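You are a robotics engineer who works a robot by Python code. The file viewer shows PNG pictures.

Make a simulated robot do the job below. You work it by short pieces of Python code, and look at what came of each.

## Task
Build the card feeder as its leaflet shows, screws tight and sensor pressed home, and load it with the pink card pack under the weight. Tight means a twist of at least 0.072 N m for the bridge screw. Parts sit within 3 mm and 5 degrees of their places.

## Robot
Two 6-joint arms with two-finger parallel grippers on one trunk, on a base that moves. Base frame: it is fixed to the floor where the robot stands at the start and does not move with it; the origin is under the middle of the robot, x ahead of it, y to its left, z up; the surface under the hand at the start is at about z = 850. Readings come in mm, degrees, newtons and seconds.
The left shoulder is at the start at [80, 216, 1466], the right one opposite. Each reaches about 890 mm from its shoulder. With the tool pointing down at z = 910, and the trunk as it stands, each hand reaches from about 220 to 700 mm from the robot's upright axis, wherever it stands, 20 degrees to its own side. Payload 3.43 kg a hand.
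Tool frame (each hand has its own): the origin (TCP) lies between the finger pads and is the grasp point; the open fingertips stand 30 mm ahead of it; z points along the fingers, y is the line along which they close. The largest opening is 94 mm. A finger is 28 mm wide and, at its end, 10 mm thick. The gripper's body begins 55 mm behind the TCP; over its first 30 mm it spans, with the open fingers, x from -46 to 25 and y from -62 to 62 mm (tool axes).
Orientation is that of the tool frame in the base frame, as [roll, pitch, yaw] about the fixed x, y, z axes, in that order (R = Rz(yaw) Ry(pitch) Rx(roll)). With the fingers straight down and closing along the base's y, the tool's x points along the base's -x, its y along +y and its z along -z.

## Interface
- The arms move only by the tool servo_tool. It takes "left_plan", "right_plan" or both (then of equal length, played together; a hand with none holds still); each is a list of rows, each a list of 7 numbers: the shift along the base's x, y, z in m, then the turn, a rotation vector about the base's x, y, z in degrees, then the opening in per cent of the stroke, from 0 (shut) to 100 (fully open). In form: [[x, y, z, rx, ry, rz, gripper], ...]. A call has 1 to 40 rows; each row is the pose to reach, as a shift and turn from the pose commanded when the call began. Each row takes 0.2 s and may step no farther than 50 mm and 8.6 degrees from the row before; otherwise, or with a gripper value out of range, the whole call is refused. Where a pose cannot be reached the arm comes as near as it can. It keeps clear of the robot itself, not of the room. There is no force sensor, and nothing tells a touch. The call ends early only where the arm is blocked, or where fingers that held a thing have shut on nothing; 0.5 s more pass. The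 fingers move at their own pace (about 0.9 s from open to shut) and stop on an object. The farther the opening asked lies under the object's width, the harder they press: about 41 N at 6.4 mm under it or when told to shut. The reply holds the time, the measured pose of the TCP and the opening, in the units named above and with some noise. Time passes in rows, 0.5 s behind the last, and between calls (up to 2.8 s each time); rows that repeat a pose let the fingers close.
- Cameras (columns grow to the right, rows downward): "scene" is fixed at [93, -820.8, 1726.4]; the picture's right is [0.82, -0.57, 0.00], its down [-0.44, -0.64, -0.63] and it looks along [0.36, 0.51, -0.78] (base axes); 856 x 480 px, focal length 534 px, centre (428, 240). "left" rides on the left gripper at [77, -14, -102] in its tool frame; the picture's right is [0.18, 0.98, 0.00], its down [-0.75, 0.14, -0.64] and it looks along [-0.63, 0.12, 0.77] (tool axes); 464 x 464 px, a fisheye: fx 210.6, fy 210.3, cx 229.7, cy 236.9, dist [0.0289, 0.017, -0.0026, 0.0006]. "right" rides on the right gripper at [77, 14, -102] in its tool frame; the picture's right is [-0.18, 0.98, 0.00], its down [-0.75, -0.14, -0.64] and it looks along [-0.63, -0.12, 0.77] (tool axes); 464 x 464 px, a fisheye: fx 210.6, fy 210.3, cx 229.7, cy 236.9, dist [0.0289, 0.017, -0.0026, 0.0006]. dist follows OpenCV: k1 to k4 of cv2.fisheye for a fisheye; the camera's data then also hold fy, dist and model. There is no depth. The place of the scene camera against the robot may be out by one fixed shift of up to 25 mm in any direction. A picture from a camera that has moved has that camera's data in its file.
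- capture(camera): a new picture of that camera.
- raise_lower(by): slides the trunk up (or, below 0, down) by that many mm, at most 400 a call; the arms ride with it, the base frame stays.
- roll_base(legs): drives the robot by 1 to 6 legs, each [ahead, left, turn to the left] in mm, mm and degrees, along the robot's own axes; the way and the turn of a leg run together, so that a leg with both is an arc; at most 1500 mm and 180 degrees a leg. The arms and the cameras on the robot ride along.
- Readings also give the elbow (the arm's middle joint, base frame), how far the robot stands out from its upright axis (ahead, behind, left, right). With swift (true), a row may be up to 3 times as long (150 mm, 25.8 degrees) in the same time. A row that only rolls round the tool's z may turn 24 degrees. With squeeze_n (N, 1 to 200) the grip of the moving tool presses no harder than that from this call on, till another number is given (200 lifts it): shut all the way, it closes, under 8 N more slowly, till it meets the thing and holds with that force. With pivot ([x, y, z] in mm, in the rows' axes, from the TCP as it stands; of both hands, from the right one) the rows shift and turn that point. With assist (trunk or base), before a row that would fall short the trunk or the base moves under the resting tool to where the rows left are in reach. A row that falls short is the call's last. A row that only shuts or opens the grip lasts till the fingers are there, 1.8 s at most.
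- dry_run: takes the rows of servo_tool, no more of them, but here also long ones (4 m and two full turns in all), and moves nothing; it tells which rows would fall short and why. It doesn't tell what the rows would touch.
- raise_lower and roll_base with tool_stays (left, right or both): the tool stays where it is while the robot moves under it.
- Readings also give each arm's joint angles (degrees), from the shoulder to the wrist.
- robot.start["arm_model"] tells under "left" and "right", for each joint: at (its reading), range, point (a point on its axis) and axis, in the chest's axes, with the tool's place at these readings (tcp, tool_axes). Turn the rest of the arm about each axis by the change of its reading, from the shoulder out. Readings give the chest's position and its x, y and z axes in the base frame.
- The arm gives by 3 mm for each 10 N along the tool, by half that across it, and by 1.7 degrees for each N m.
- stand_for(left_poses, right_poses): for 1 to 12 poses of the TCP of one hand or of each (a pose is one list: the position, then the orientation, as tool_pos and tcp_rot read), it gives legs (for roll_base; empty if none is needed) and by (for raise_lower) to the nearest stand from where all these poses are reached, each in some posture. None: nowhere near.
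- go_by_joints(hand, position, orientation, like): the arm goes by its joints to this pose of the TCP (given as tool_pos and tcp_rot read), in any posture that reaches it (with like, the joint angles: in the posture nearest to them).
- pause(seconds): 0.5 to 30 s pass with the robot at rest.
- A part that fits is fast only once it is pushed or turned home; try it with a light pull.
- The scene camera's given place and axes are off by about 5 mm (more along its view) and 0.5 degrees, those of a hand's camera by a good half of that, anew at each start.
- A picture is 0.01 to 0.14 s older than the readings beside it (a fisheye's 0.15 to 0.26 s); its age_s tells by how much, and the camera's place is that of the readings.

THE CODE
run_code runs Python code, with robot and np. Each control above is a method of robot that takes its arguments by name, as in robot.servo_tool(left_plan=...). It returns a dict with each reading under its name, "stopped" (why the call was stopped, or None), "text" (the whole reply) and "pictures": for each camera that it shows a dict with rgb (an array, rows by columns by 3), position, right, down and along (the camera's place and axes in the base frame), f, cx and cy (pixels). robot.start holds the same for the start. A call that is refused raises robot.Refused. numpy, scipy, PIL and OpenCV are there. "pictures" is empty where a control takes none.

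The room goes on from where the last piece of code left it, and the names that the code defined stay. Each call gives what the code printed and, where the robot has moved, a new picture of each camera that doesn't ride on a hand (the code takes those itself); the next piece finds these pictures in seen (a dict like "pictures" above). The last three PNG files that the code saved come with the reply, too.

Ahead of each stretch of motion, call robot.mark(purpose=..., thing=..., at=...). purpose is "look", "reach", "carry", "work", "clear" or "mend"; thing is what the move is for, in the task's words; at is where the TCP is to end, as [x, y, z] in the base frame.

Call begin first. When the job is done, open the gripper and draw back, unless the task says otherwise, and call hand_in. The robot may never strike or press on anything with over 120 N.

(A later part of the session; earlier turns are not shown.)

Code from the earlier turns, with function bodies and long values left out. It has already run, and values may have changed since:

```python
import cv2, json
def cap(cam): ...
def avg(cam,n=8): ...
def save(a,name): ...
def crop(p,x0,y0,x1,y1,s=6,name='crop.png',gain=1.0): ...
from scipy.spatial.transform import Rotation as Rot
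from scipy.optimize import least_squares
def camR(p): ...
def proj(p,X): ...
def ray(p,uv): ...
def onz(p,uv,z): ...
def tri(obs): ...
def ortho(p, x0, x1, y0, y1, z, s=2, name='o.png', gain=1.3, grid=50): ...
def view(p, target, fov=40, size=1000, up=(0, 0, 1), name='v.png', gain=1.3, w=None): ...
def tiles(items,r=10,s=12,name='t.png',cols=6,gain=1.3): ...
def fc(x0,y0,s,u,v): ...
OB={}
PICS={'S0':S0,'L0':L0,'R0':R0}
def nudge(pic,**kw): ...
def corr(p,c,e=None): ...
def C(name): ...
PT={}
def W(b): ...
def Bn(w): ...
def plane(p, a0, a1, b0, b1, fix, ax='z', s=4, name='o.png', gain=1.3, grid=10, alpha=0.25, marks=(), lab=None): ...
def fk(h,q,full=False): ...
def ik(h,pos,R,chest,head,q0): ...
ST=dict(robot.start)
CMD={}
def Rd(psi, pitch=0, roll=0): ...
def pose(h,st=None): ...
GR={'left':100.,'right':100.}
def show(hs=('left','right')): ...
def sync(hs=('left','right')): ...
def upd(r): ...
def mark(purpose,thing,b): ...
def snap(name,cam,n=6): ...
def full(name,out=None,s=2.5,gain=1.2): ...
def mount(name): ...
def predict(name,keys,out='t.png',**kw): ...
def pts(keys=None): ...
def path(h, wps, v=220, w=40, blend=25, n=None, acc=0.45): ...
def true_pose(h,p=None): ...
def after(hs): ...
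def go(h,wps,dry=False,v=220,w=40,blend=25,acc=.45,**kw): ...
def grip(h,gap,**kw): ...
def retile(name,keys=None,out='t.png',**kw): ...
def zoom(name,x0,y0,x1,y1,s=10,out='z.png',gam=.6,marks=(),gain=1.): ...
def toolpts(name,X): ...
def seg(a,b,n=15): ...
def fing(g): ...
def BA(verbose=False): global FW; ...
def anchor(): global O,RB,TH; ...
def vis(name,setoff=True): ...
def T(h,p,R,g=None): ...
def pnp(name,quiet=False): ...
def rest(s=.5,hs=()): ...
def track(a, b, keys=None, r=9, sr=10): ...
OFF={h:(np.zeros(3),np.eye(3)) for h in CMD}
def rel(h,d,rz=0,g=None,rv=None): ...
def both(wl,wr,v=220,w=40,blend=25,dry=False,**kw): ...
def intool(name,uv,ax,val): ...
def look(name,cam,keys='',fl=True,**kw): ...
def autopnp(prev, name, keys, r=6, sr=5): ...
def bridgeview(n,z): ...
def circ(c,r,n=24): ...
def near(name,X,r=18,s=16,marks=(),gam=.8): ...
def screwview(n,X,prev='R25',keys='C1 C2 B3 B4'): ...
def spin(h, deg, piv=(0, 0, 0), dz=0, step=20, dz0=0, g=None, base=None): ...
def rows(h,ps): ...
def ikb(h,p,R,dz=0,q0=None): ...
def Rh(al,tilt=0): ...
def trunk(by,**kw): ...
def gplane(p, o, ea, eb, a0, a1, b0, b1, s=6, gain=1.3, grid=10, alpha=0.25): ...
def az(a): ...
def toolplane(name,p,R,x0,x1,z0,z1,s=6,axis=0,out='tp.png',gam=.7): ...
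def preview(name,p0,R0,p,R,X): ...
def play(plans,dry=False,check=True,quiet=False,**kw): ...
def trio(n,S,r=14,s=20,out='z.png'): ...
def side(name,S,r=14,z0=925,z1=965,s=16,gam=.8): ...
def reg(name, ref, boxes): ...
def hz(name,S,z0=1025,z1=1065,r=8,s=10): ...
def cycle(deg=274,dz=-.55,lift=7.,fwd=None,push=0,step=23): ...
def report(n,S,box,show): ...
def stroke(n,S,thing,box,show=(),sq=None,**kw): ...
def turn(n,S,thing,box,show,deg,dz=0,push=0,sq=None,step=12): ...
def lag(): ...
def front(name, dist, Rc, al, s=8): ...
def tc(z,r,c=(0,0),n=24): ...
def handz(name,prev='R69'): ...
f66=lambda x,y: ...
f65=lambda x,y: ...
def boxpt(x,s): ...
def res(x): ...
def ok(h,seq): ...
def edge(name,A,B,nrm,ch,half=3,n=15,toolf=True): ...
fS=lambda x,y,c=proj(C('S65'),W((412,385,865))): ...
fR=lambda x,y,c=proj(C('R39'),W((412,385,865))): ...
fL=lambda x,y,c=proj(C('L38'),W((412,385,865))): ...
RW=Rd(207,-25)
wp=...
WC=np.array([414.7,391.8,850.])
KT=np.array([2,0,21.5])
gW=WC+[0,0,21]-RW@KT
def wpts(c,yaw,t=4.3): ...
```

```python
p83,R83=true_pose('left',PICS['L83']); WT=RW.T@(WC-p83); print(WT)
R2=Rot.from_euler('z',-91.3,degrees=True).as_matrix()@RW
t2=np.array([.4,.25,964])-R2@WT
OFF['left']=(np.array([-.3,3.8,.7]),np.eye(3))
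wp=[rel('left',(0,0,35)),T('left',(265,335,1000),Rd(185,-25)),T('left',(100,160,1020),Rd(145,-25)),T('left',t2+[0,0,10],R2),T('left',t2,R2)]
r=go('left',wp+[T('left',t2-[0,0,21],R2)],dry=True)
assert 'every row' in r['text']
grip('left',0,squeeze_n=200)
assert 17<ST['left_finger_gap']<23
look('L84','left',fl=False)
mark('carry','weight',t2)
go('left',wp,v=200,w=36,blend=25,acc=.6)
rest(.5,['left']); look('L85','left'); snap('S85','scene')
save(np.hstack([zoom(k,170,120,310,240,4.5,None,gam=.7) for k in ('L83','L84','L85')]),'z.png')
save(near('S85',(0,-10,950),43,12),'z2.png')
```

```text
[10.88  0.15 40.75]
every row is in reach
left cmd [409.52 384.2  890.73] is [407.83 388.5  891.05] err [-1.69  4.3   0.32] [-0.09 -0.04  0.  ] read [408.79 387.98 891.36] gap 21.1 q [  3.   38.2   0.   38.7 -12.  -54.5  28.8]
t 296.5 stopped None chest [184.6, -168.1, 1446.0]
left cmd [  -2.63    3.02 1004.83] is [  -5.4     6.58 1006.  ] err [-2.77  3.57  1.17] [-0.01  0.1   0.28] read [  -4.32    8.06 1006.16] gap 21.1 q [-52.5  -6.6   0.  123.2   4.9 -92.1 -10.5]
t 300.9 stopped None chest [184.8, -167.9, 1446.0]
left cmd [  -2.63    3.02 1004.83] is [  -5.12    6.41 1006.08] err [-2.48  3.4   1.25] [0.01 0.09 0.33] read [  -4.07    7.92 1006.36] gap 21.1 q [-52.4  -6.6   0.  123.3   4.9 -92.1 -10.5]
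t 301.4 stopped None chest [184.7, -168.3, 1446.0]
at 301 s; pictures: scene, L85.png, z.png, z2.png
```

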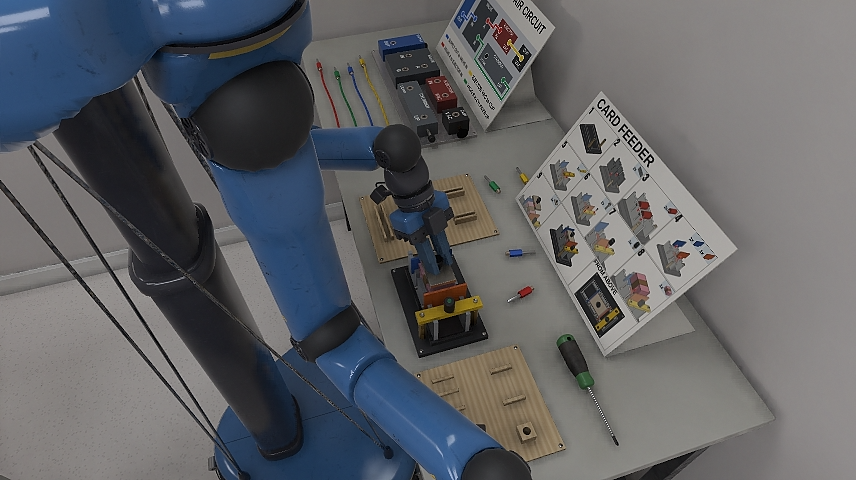

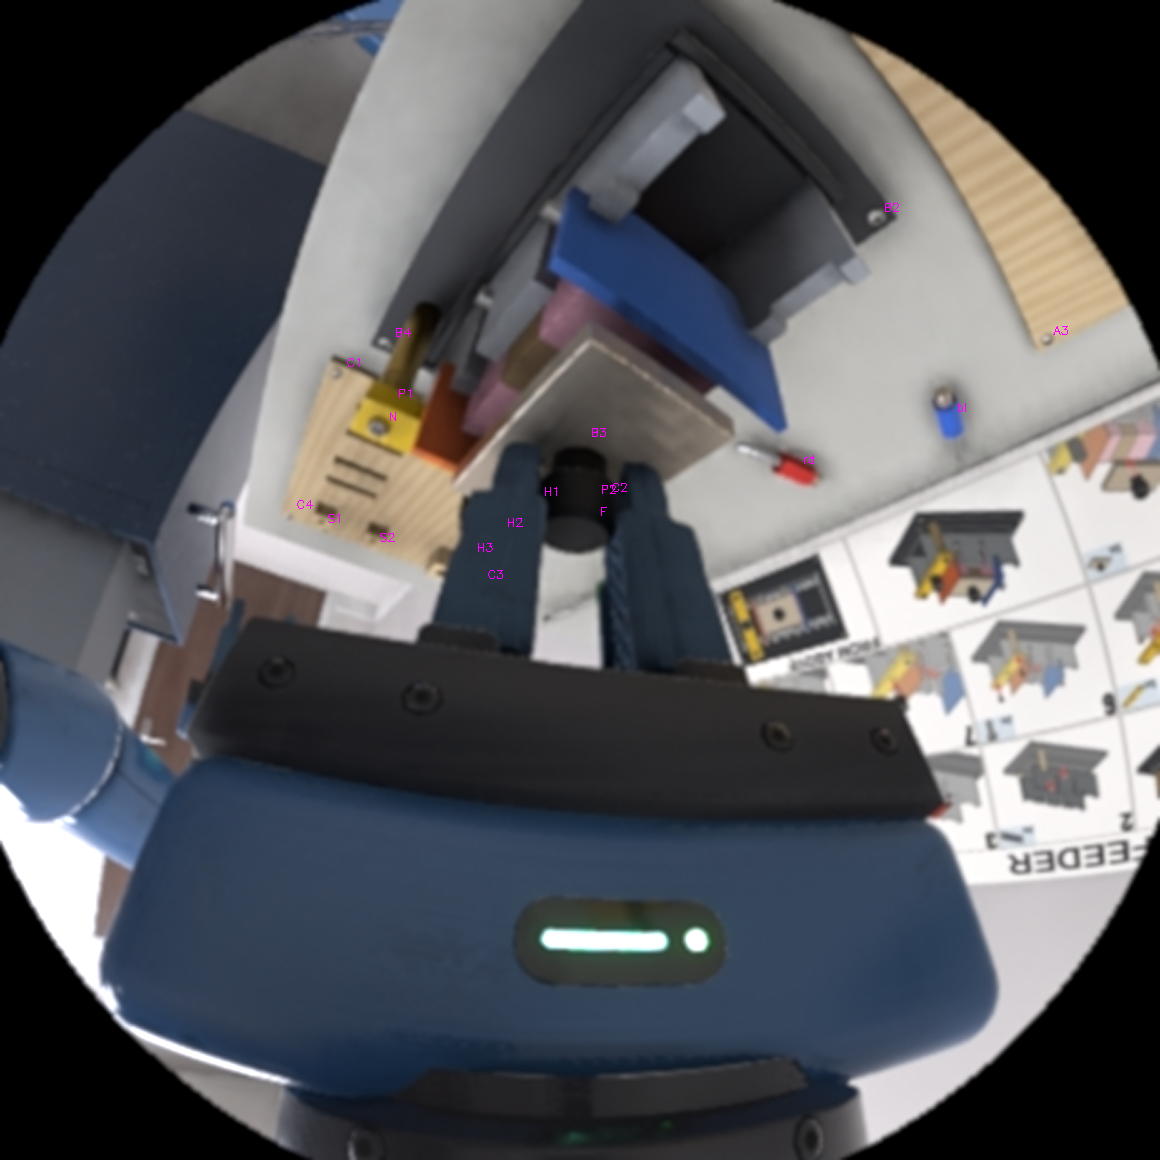

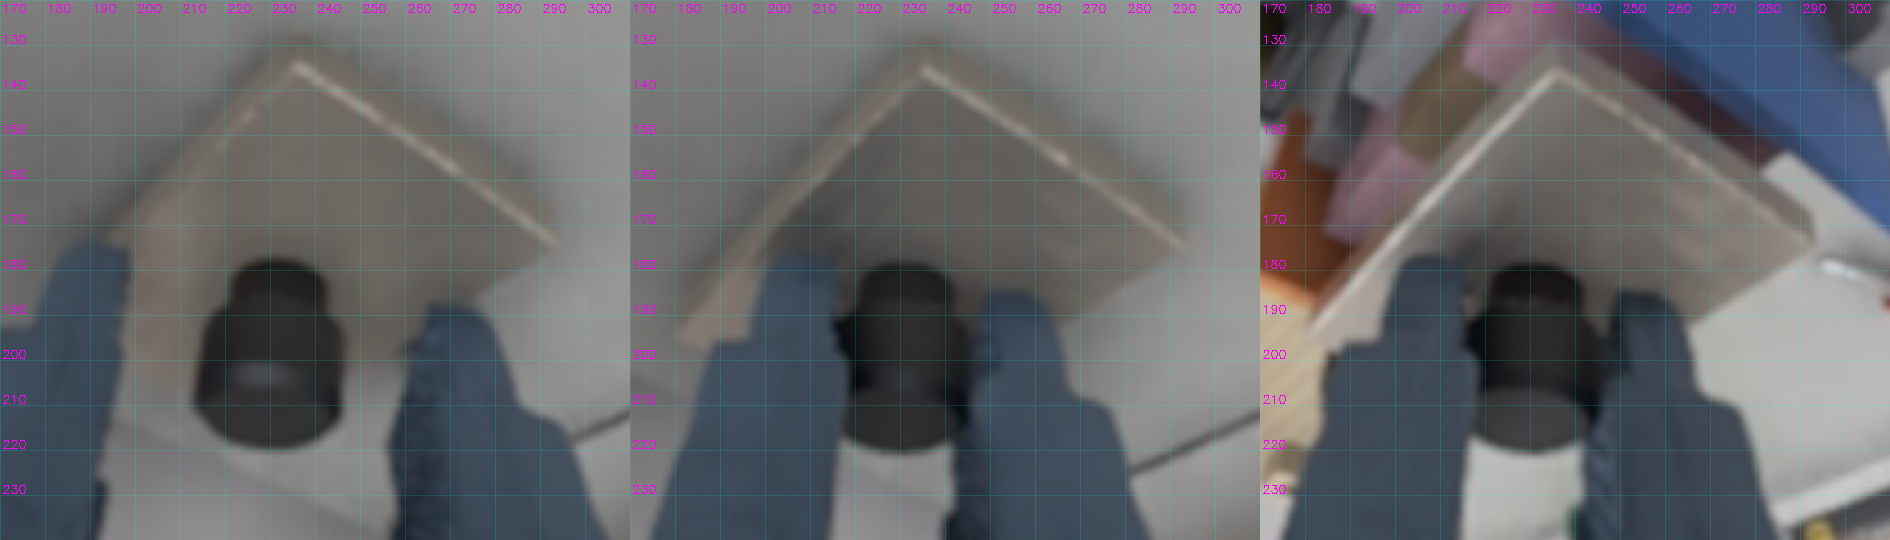

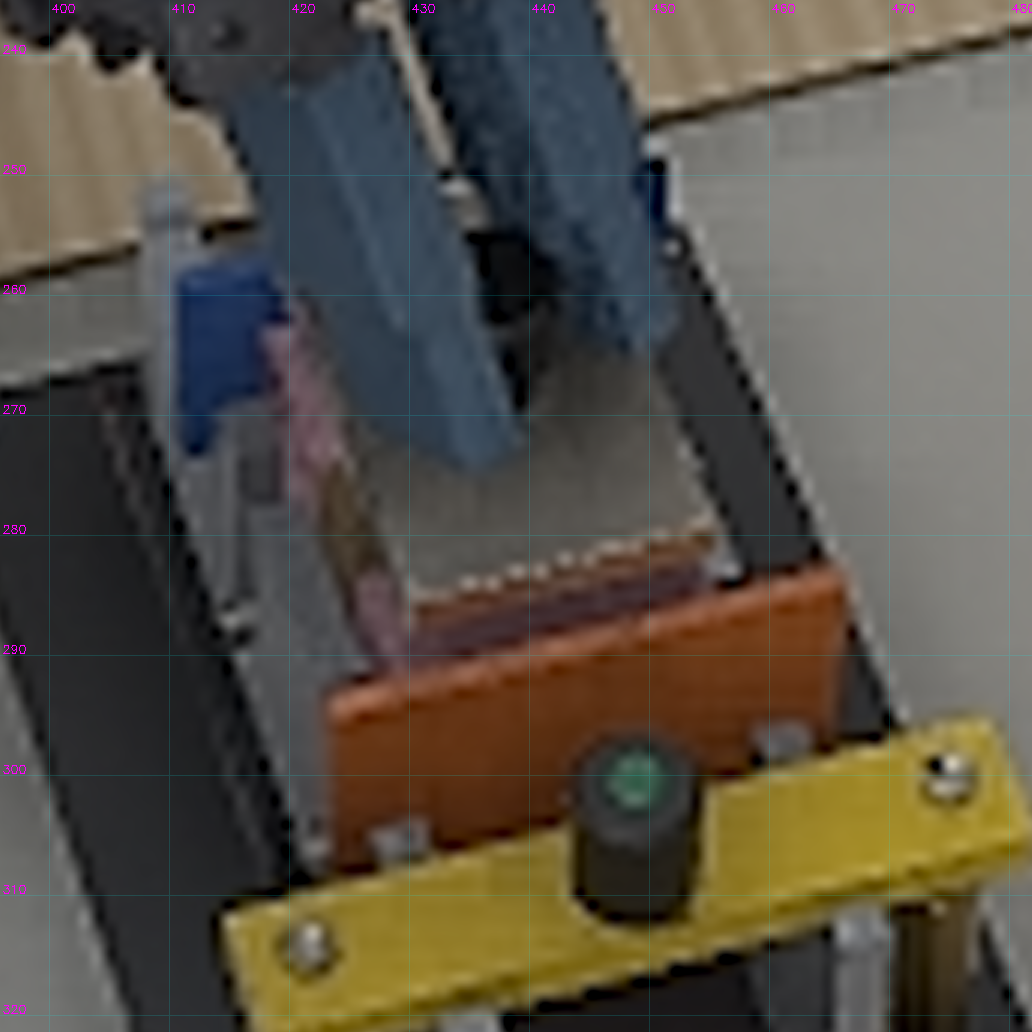

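```python
predict('L85','B2 A3 B4 C1 N'.split(),'t.png')
zoom('L85',170,95,320,205,11,'z.png',gam=.7)
zoom('S85',415,255,470,300,22,'z2.png',gam=.7,marks=proj(C('S85'),W(np.array([(u,v,959.5) for u in (-38.5,0,41.3) for v in (-38.7,-42.7)]))))
```

```text
at 301 s; pictures: t.png, z.png, z2.png
```

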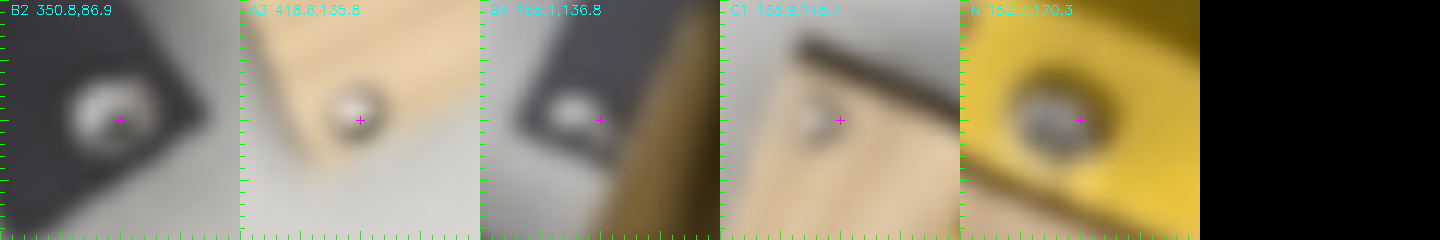

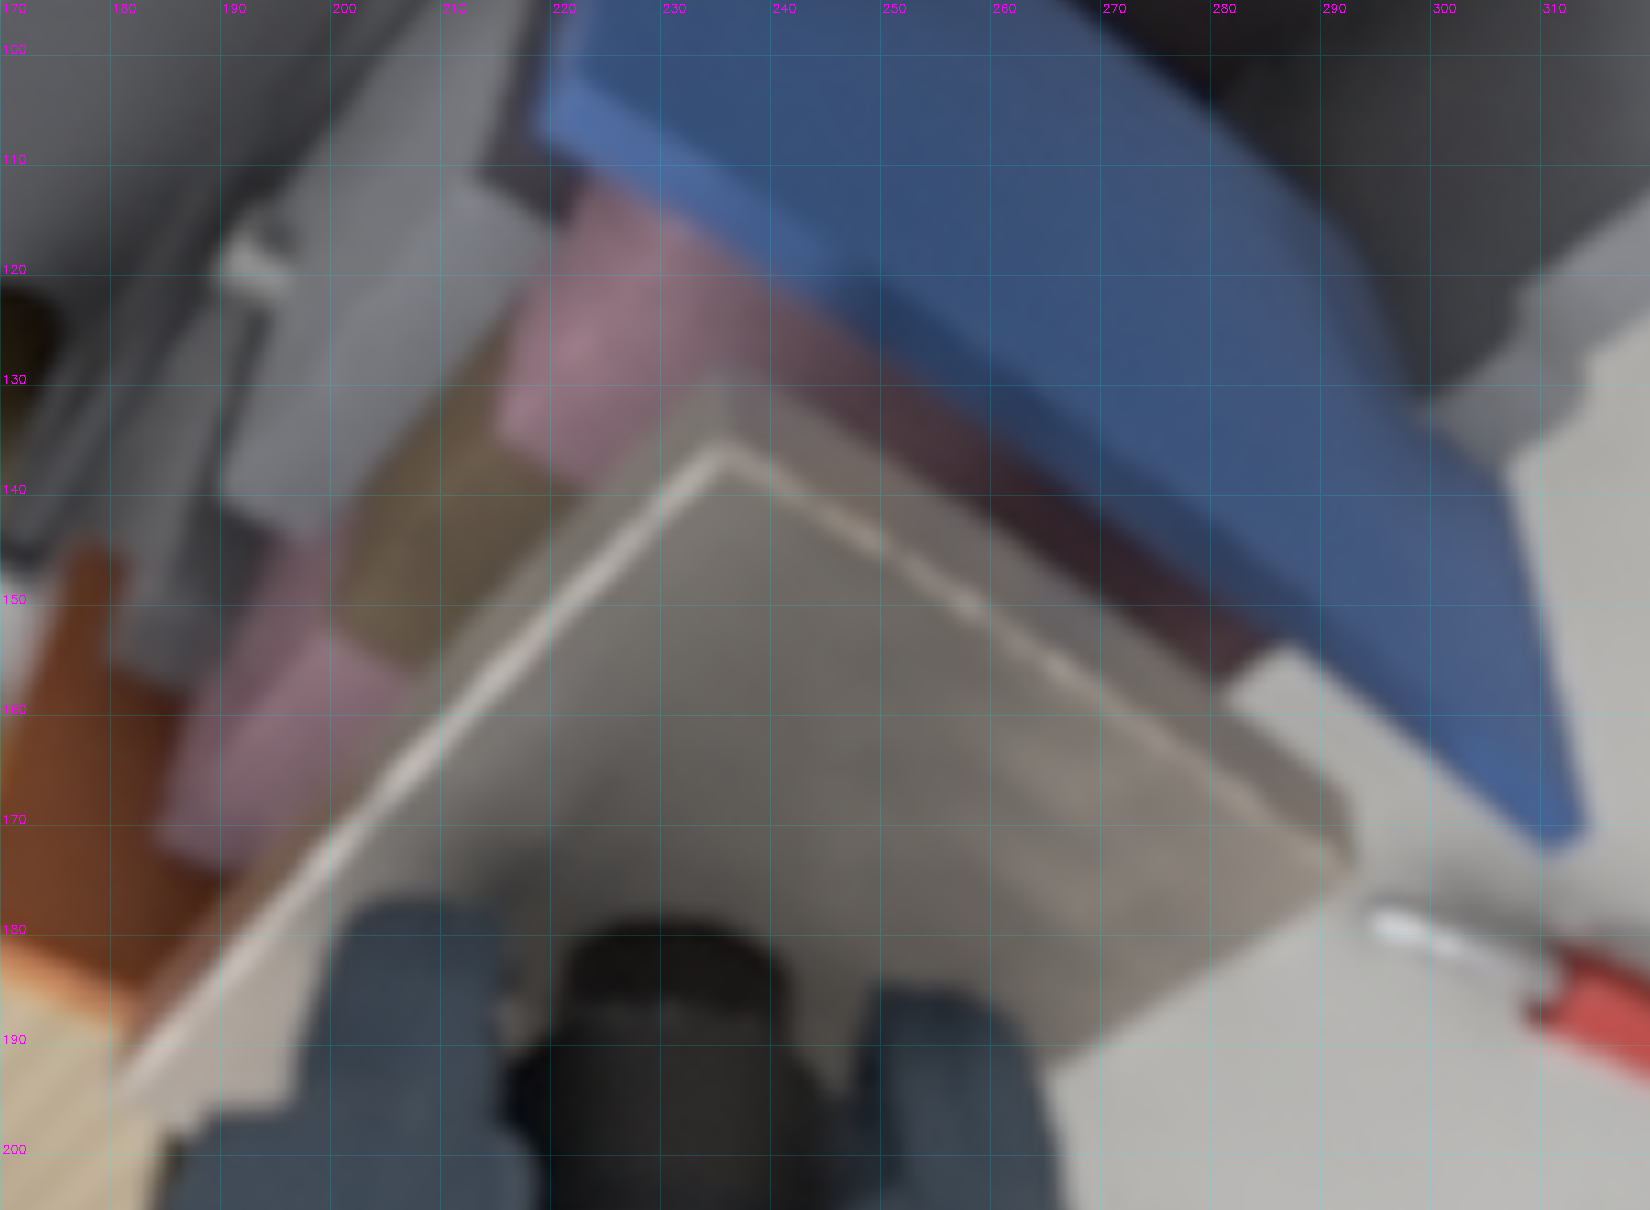

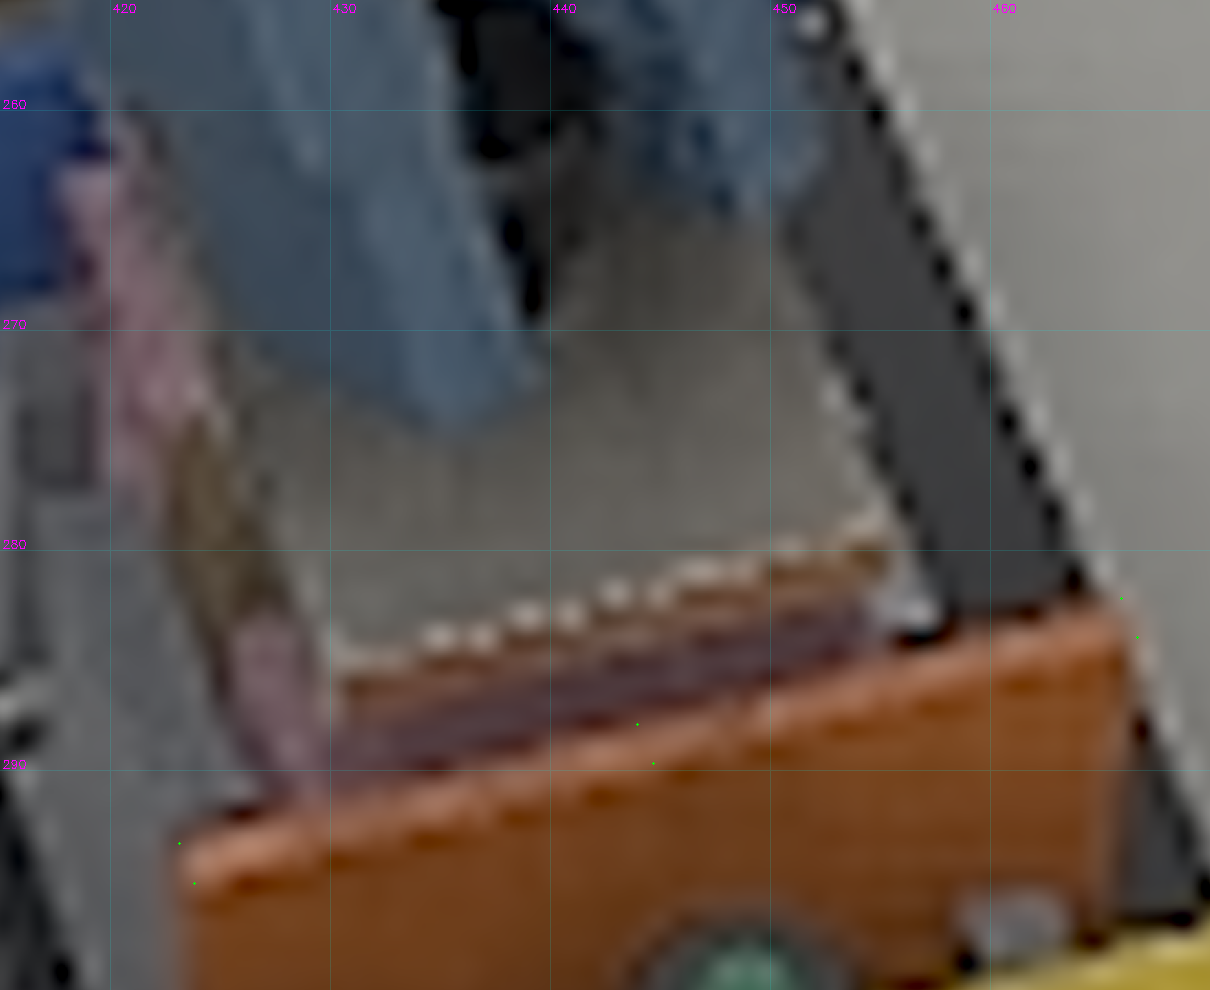

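```python
nudge('L85',B2=(-.5,-.3),A3=(-.2,-.5),B4=(-1.8,-.1),C1=(-1.6,-.1),N=(-1.7,.1))
fL=lambda x,y:(170+x/11,95+y/11); fS=lambda x,y:(415+x/22,255+y/22)
PT['b1']=W([-38.6,39.3,959.5]); PT['b2']=W([41.1,39.2,959.5]); OB['L85']['b1']=fL(528,138); OB['L85']['b2']=fL(1552,862)
pnp('L85'); p,R_=vis('L85',False); print('by hand pose',p+R_@WT)
OBS=[('L85',(-1,1,1),fL(722,445)),('L85',(1,1,1),fL(1361,878)),('L85',(-1,-1,1),fL(102,1108)),('L85',(-1,1,0),fL(737,358)),('L85',(1,1,0),fL(1352,794)),
('S85',(-1,-1,1),fS(335,682)),('S85',(1,-1,1),fS(900,524)),('S85',(-1,-1,0),fS(336,730)),('S85',(1,-1,0),fS(893,572))]
f=lambda x:np.concatenate([(proj(C(n),W(boxpt(x,s)))-uv)/.4 for n,s,uv in OBS])
r=least_squares(f,[0,0,0,48.5,73.5,970,965]); WF=r.x; print(WF,np.round(r.fun*.4,1))
```

```text
B2(-0.2,-0.3) A3(-0.0,0.2) B4(0.4,0.1) C1(0.3,0.1) N(-0.0,0.0) b1(0.5,-0.2) b2(-0.5,0.4)
L85 seen tcp [  -3.73    6.46 1005.22] psi 116.09 lean [ 10.62 -21.72] tip [  1.83  -4.91 978.02] | vs reading [ 1.38  0.05 -0.86] [ 0.02 -0.06  0.06]
by hand pose [ -0.38  -0.06 963.69]
[ -0.98   1.12   0.1   46.79  72.65 971.93 964.76] [ 0.1 -0.2  0.2  0.2  0.3  0.1 -0.4  0.2  0.  -0.1  0.  -0.3 -0.3  0.3  0.  -0.1 -0.2  0.5]
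at 301 s; pictures: none, as the robot has not moved
```

```python
p0,R0=CMD['left']; D=np.array([1.25,-.55,0])
mark('carry','weight',p+D+[0,0,-21])
play({'left':[(p0+D*min(1,(i+1)/2)+[0,0,z],R0,0) for i,z in enumerate((-1.2,-4,-9,-14.5,-18.5,-20.7,-21.8))]})
rest(.5); look('L86','left',fl=False); snap('S86','scene'); autopnp('L85','L86','B2 A3 B4 C1 N b1 b2'); p,R_=vis('L86',False); print(p-CMD['left'][0],'before',vis('L85',False)[0]-p0)
save(np.hstack([zoom(k,160,95,330,240,5.5,None,gam=.7) for k in ('L85','L86')]),'z.png')
save(near('S86',(0,-10,945),43,12),'z2.png')
```

```text
left cmd [ -1.38   2.47 983.03] is [ -2.6    5.38 987.29] err [-1.22  2.92  4.26] [ 0.01 -0.01  0.32] read [ -2.16   5.17 987.36] gap 21.1 q [-52.3  -7.4   0.  120.4   5.  -88.5 -10.9]
t 302.9 stopped None chest [184.5, -167.7, 1446.2]
t 303.4 stopped None chest [184.3, -167.8, 1446.0]
B2(-0.1,-0.4) A3(-0.0,0.2) B4(0.6,-0.2) C1(-0.2,0.0) N(0.1,-0.2) b1(0.0,0.5)
L86 seen tcp [ -2.33   5.56 986.26] psi 116.10 lean [ 10.55 -21.63] tip [  3.19  -5.77 959.03] | vs reading [ 0.19  0.14 -1.12] [0.13 0.1  0.06]
L85 seen tcp [  -3.73    6.46 1005.22] psi 116.09 lean [ 10.62 -21.72] tip [  1.83  -4.91 978.02] | vs reading [ 1.38  0.05 -0.86] [ 0.02 -0.06  0.06]
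[-0.95  3.09  3.23] before [-1.1   3.44  0.39]
at 303 s; pictures: scene, z.png, z2.png
```

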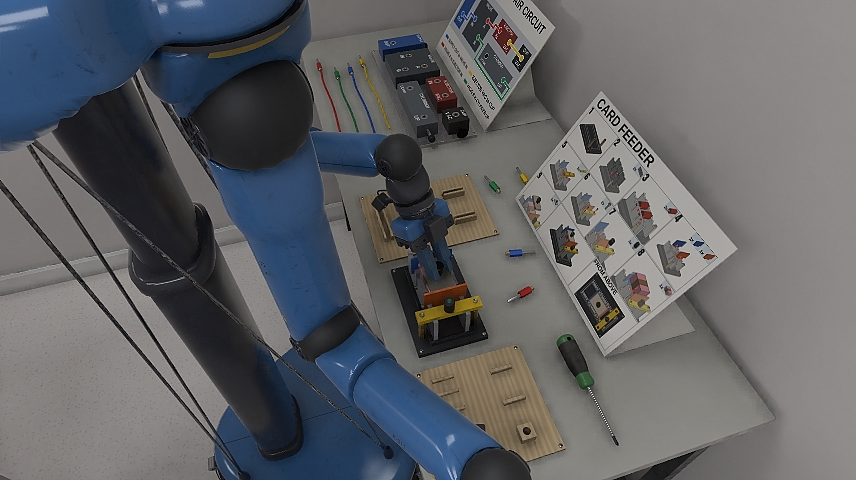

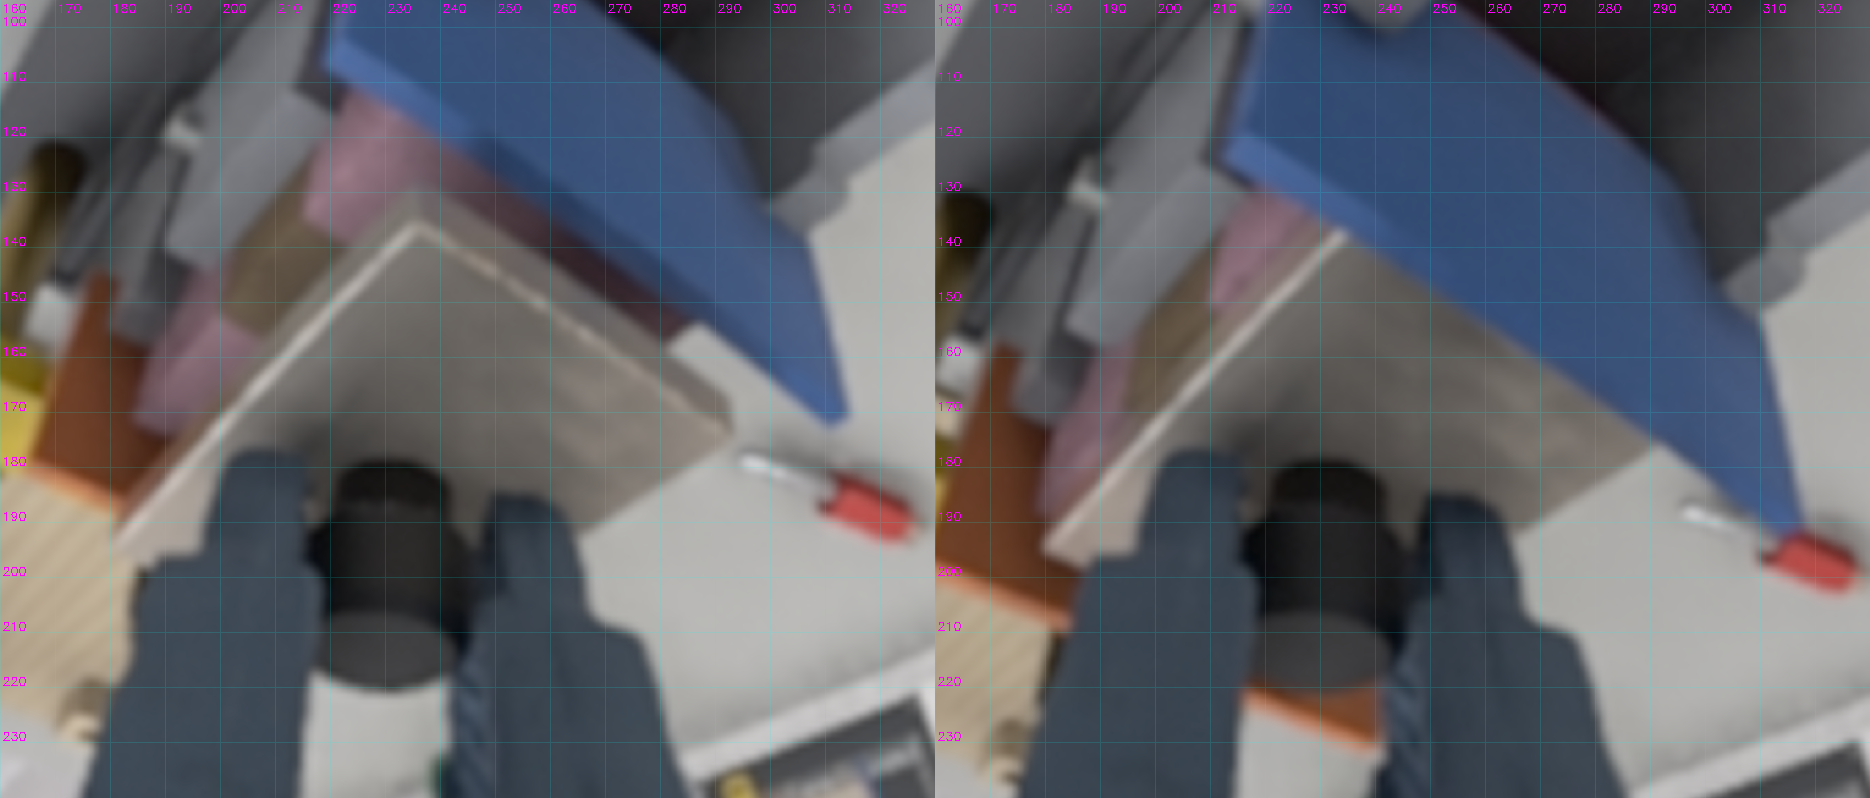

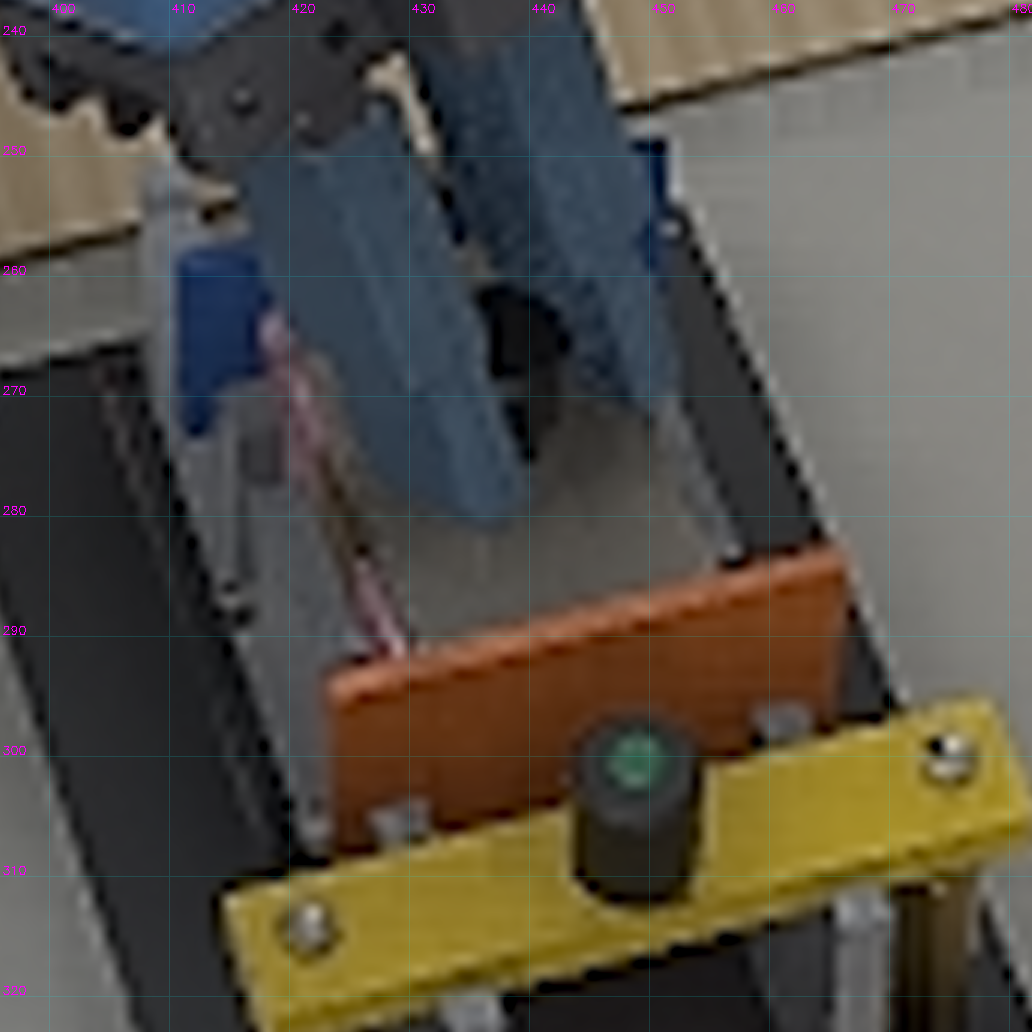

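```python
p0,R0=CMD['left']; q=p0+[0,0,2.7]
mark('clear','weight',(-10,110,1060))
wp=[(q+[-3,6,42],None,None),(q+[-8,100,72],None,None)]
save_=CMD['left'],GR['left']; CMD['left']=(q,R0); GR['left']=38/.94; ps=path('left',wp,v=160,blend=12); CMD['left'],GR['left']=save_
play({'left':[(q,R0,0),(q,R0,38/.94)]+ps})
rest(1.,['left']); look('L87','left'); snap('S87','scene')
predict('L87','B1 B2 A3 B4 C1 N b1 b2'.split(),'t.png')
save(near('S87',(0,-10,930),56,10),'z2.png')
```

```text
left cmd [  -9.38  102.47 1057.73] is [ -11.17  104.74 1058.41] err [-1.78  2.27  0.68] [-0.28  0.05  0.13] read [ -11.23  105.17 1058.86] gap 38.2 q [ -37.7  -15.2    0.   141.3   11.4 -103.1  -21.6]
t 306.0 stopped None chest [184.6, -168.1, 1446.0]
left cmd [  -9.38  102.47 1057.73] is [ -11.01  104.68 1058.19] err [-1.63  2.22  0.46] [-0.2   0.03  0.18] read [ -11.11  105.1  1058.56] gap 38.2 q [ -37.8  -15.1    0.   141.3   11.3 -103.1  -21.6]
t 307.0 stopped None chest [184.6, -168.1, 1446.0]
at 307 s; pictures: scene, L87.png, t.png, z2.png
```

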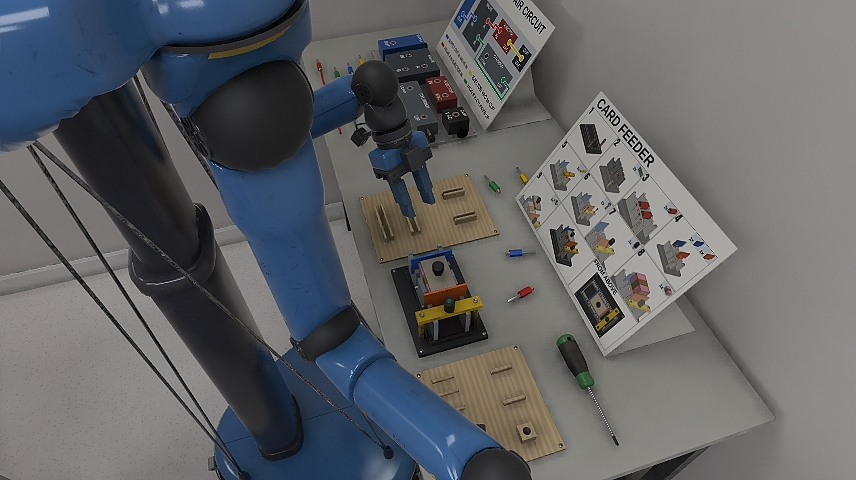

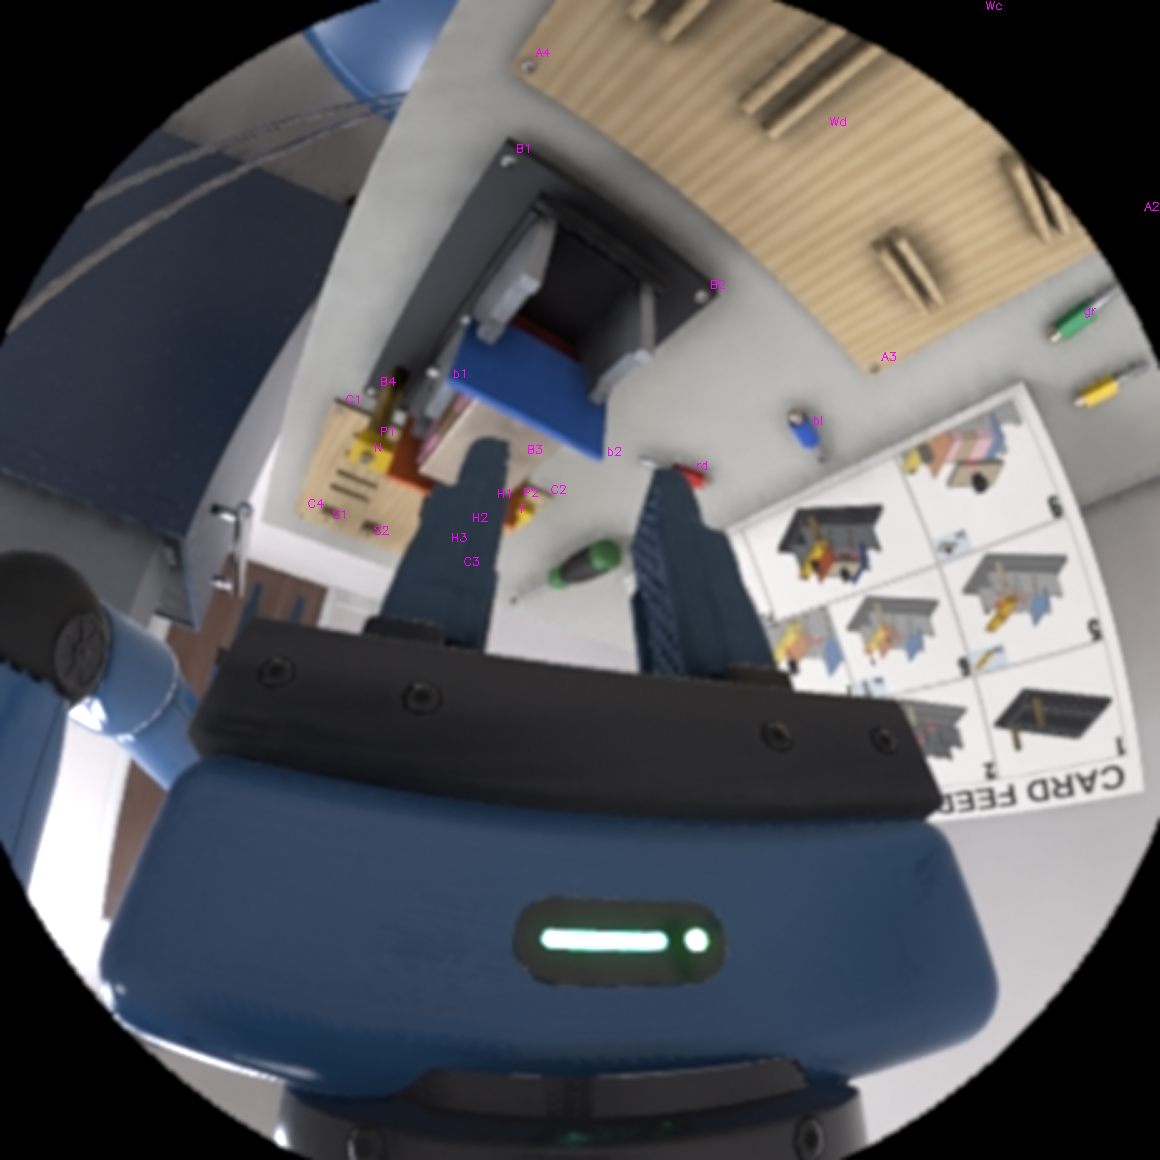

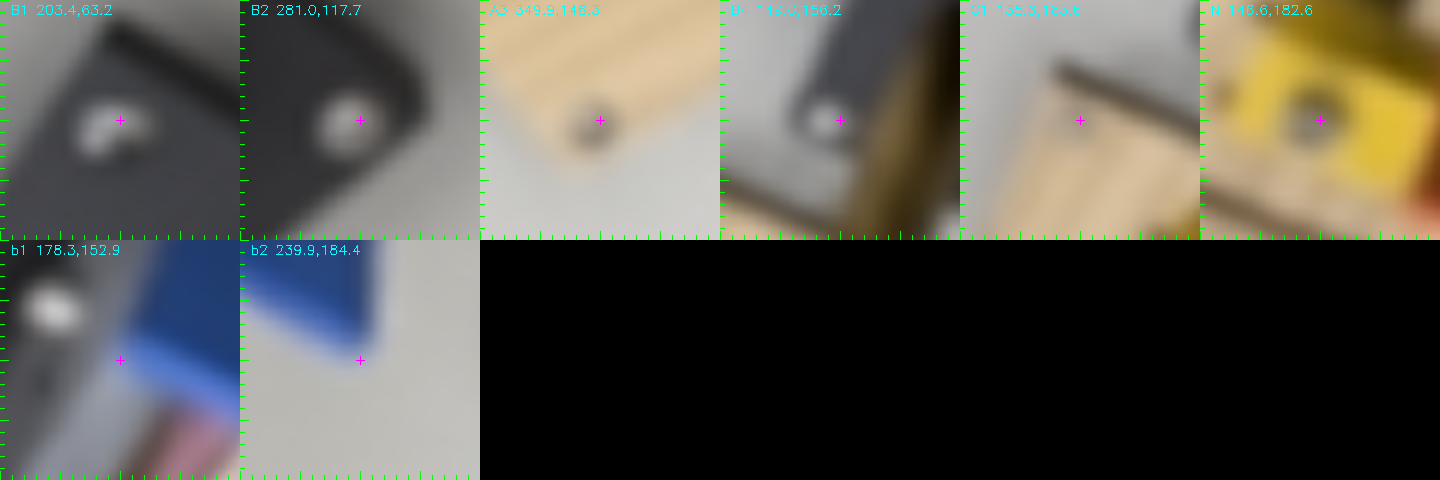

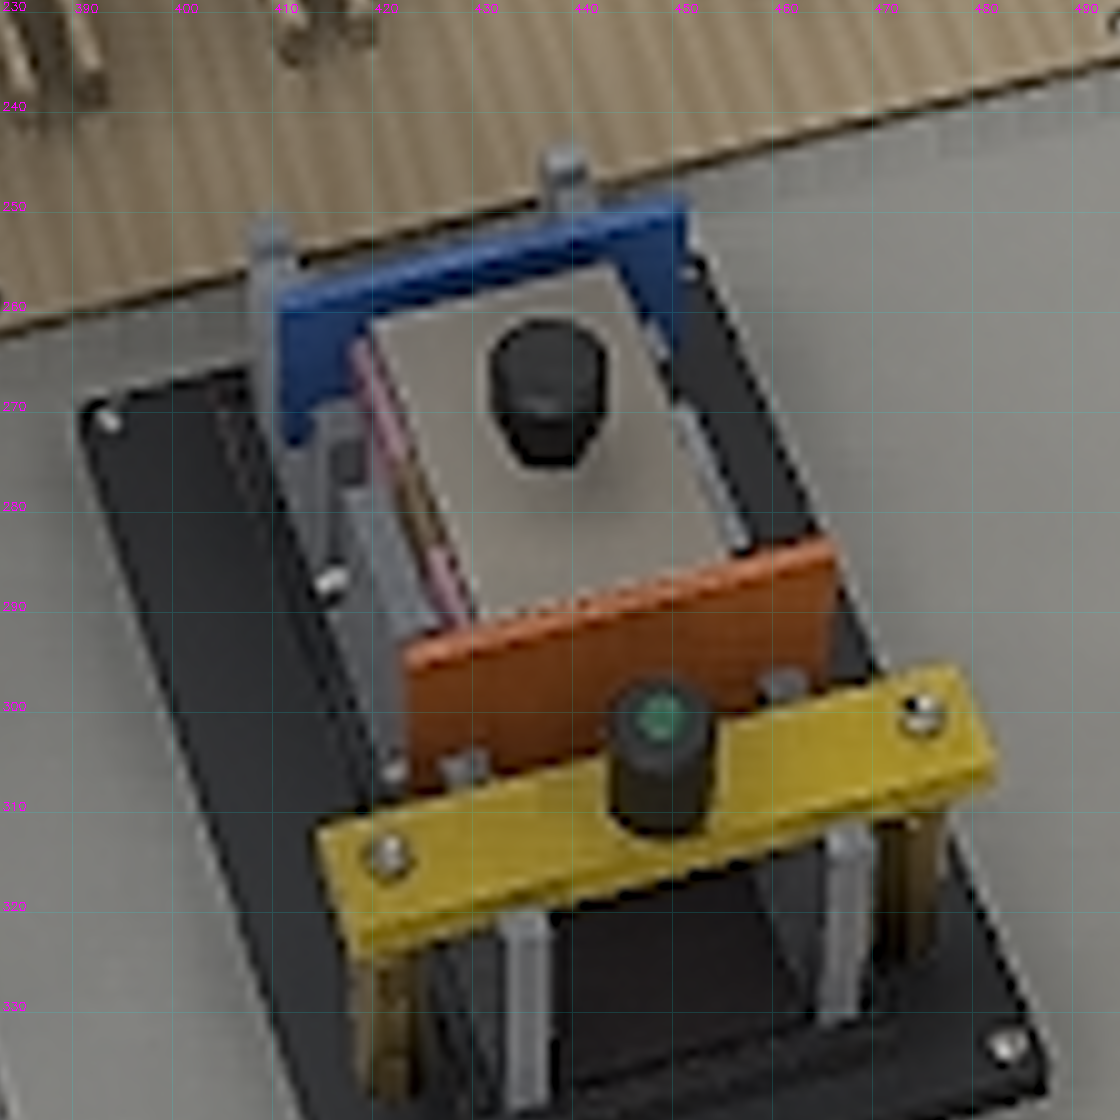

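```python
c0=proj(C('S87'),W((0,-10,930))); g=lambda x,y:(c0[0]-56+x/10,c0[1]-56+y/10)
P=[Bn(onz(C('S87'),g(*uv),951)) for uv in ((368,320),(610,262),(479,622),(730,557))]; print(np.round(P,1)); print('knob',Bn(onz(C('S87'),g(549,367),974.5)))
a=PICS['S0']['rgb']; b=PICS['S87']['rgb']
save(np.vstack([cv2.resize(np.clip(x[0:480,290:790]*1.4,0,255).astype(np.uint8),None,fx=1.9,fy=1.9,interpolation=cv2.INTER_CUBIC) for x in (a,b)]),'cmp.png')
x=view(C('R64'),C('R64')['position']+100*ray(C('R64'),fc(0,0,2.5,990,640)),28,900,name=None)['rgb']
y=view(C('R40'),C('R40')['position']+100*ray(C('R40'),fc(0,0,2.5,752,292)),14,900,name=None)['rgb']
save(np.hstack([x,y])*1.25,'lf.png')
plane(C('R69'),-80,80,-110,105,928.5,s=6,name='o.png',gain=-.7)
```

```text
[[-22.1  38.5 951.1]
 [ 25.2  38.  951.1]
 [-22.7 -32.3 951.1]
 [ 24.6 -32.4 951.1]]
knob [  1.03   1.23 974.56]
at 307 s; pictures: cmp.png, lf.png, o.png
```

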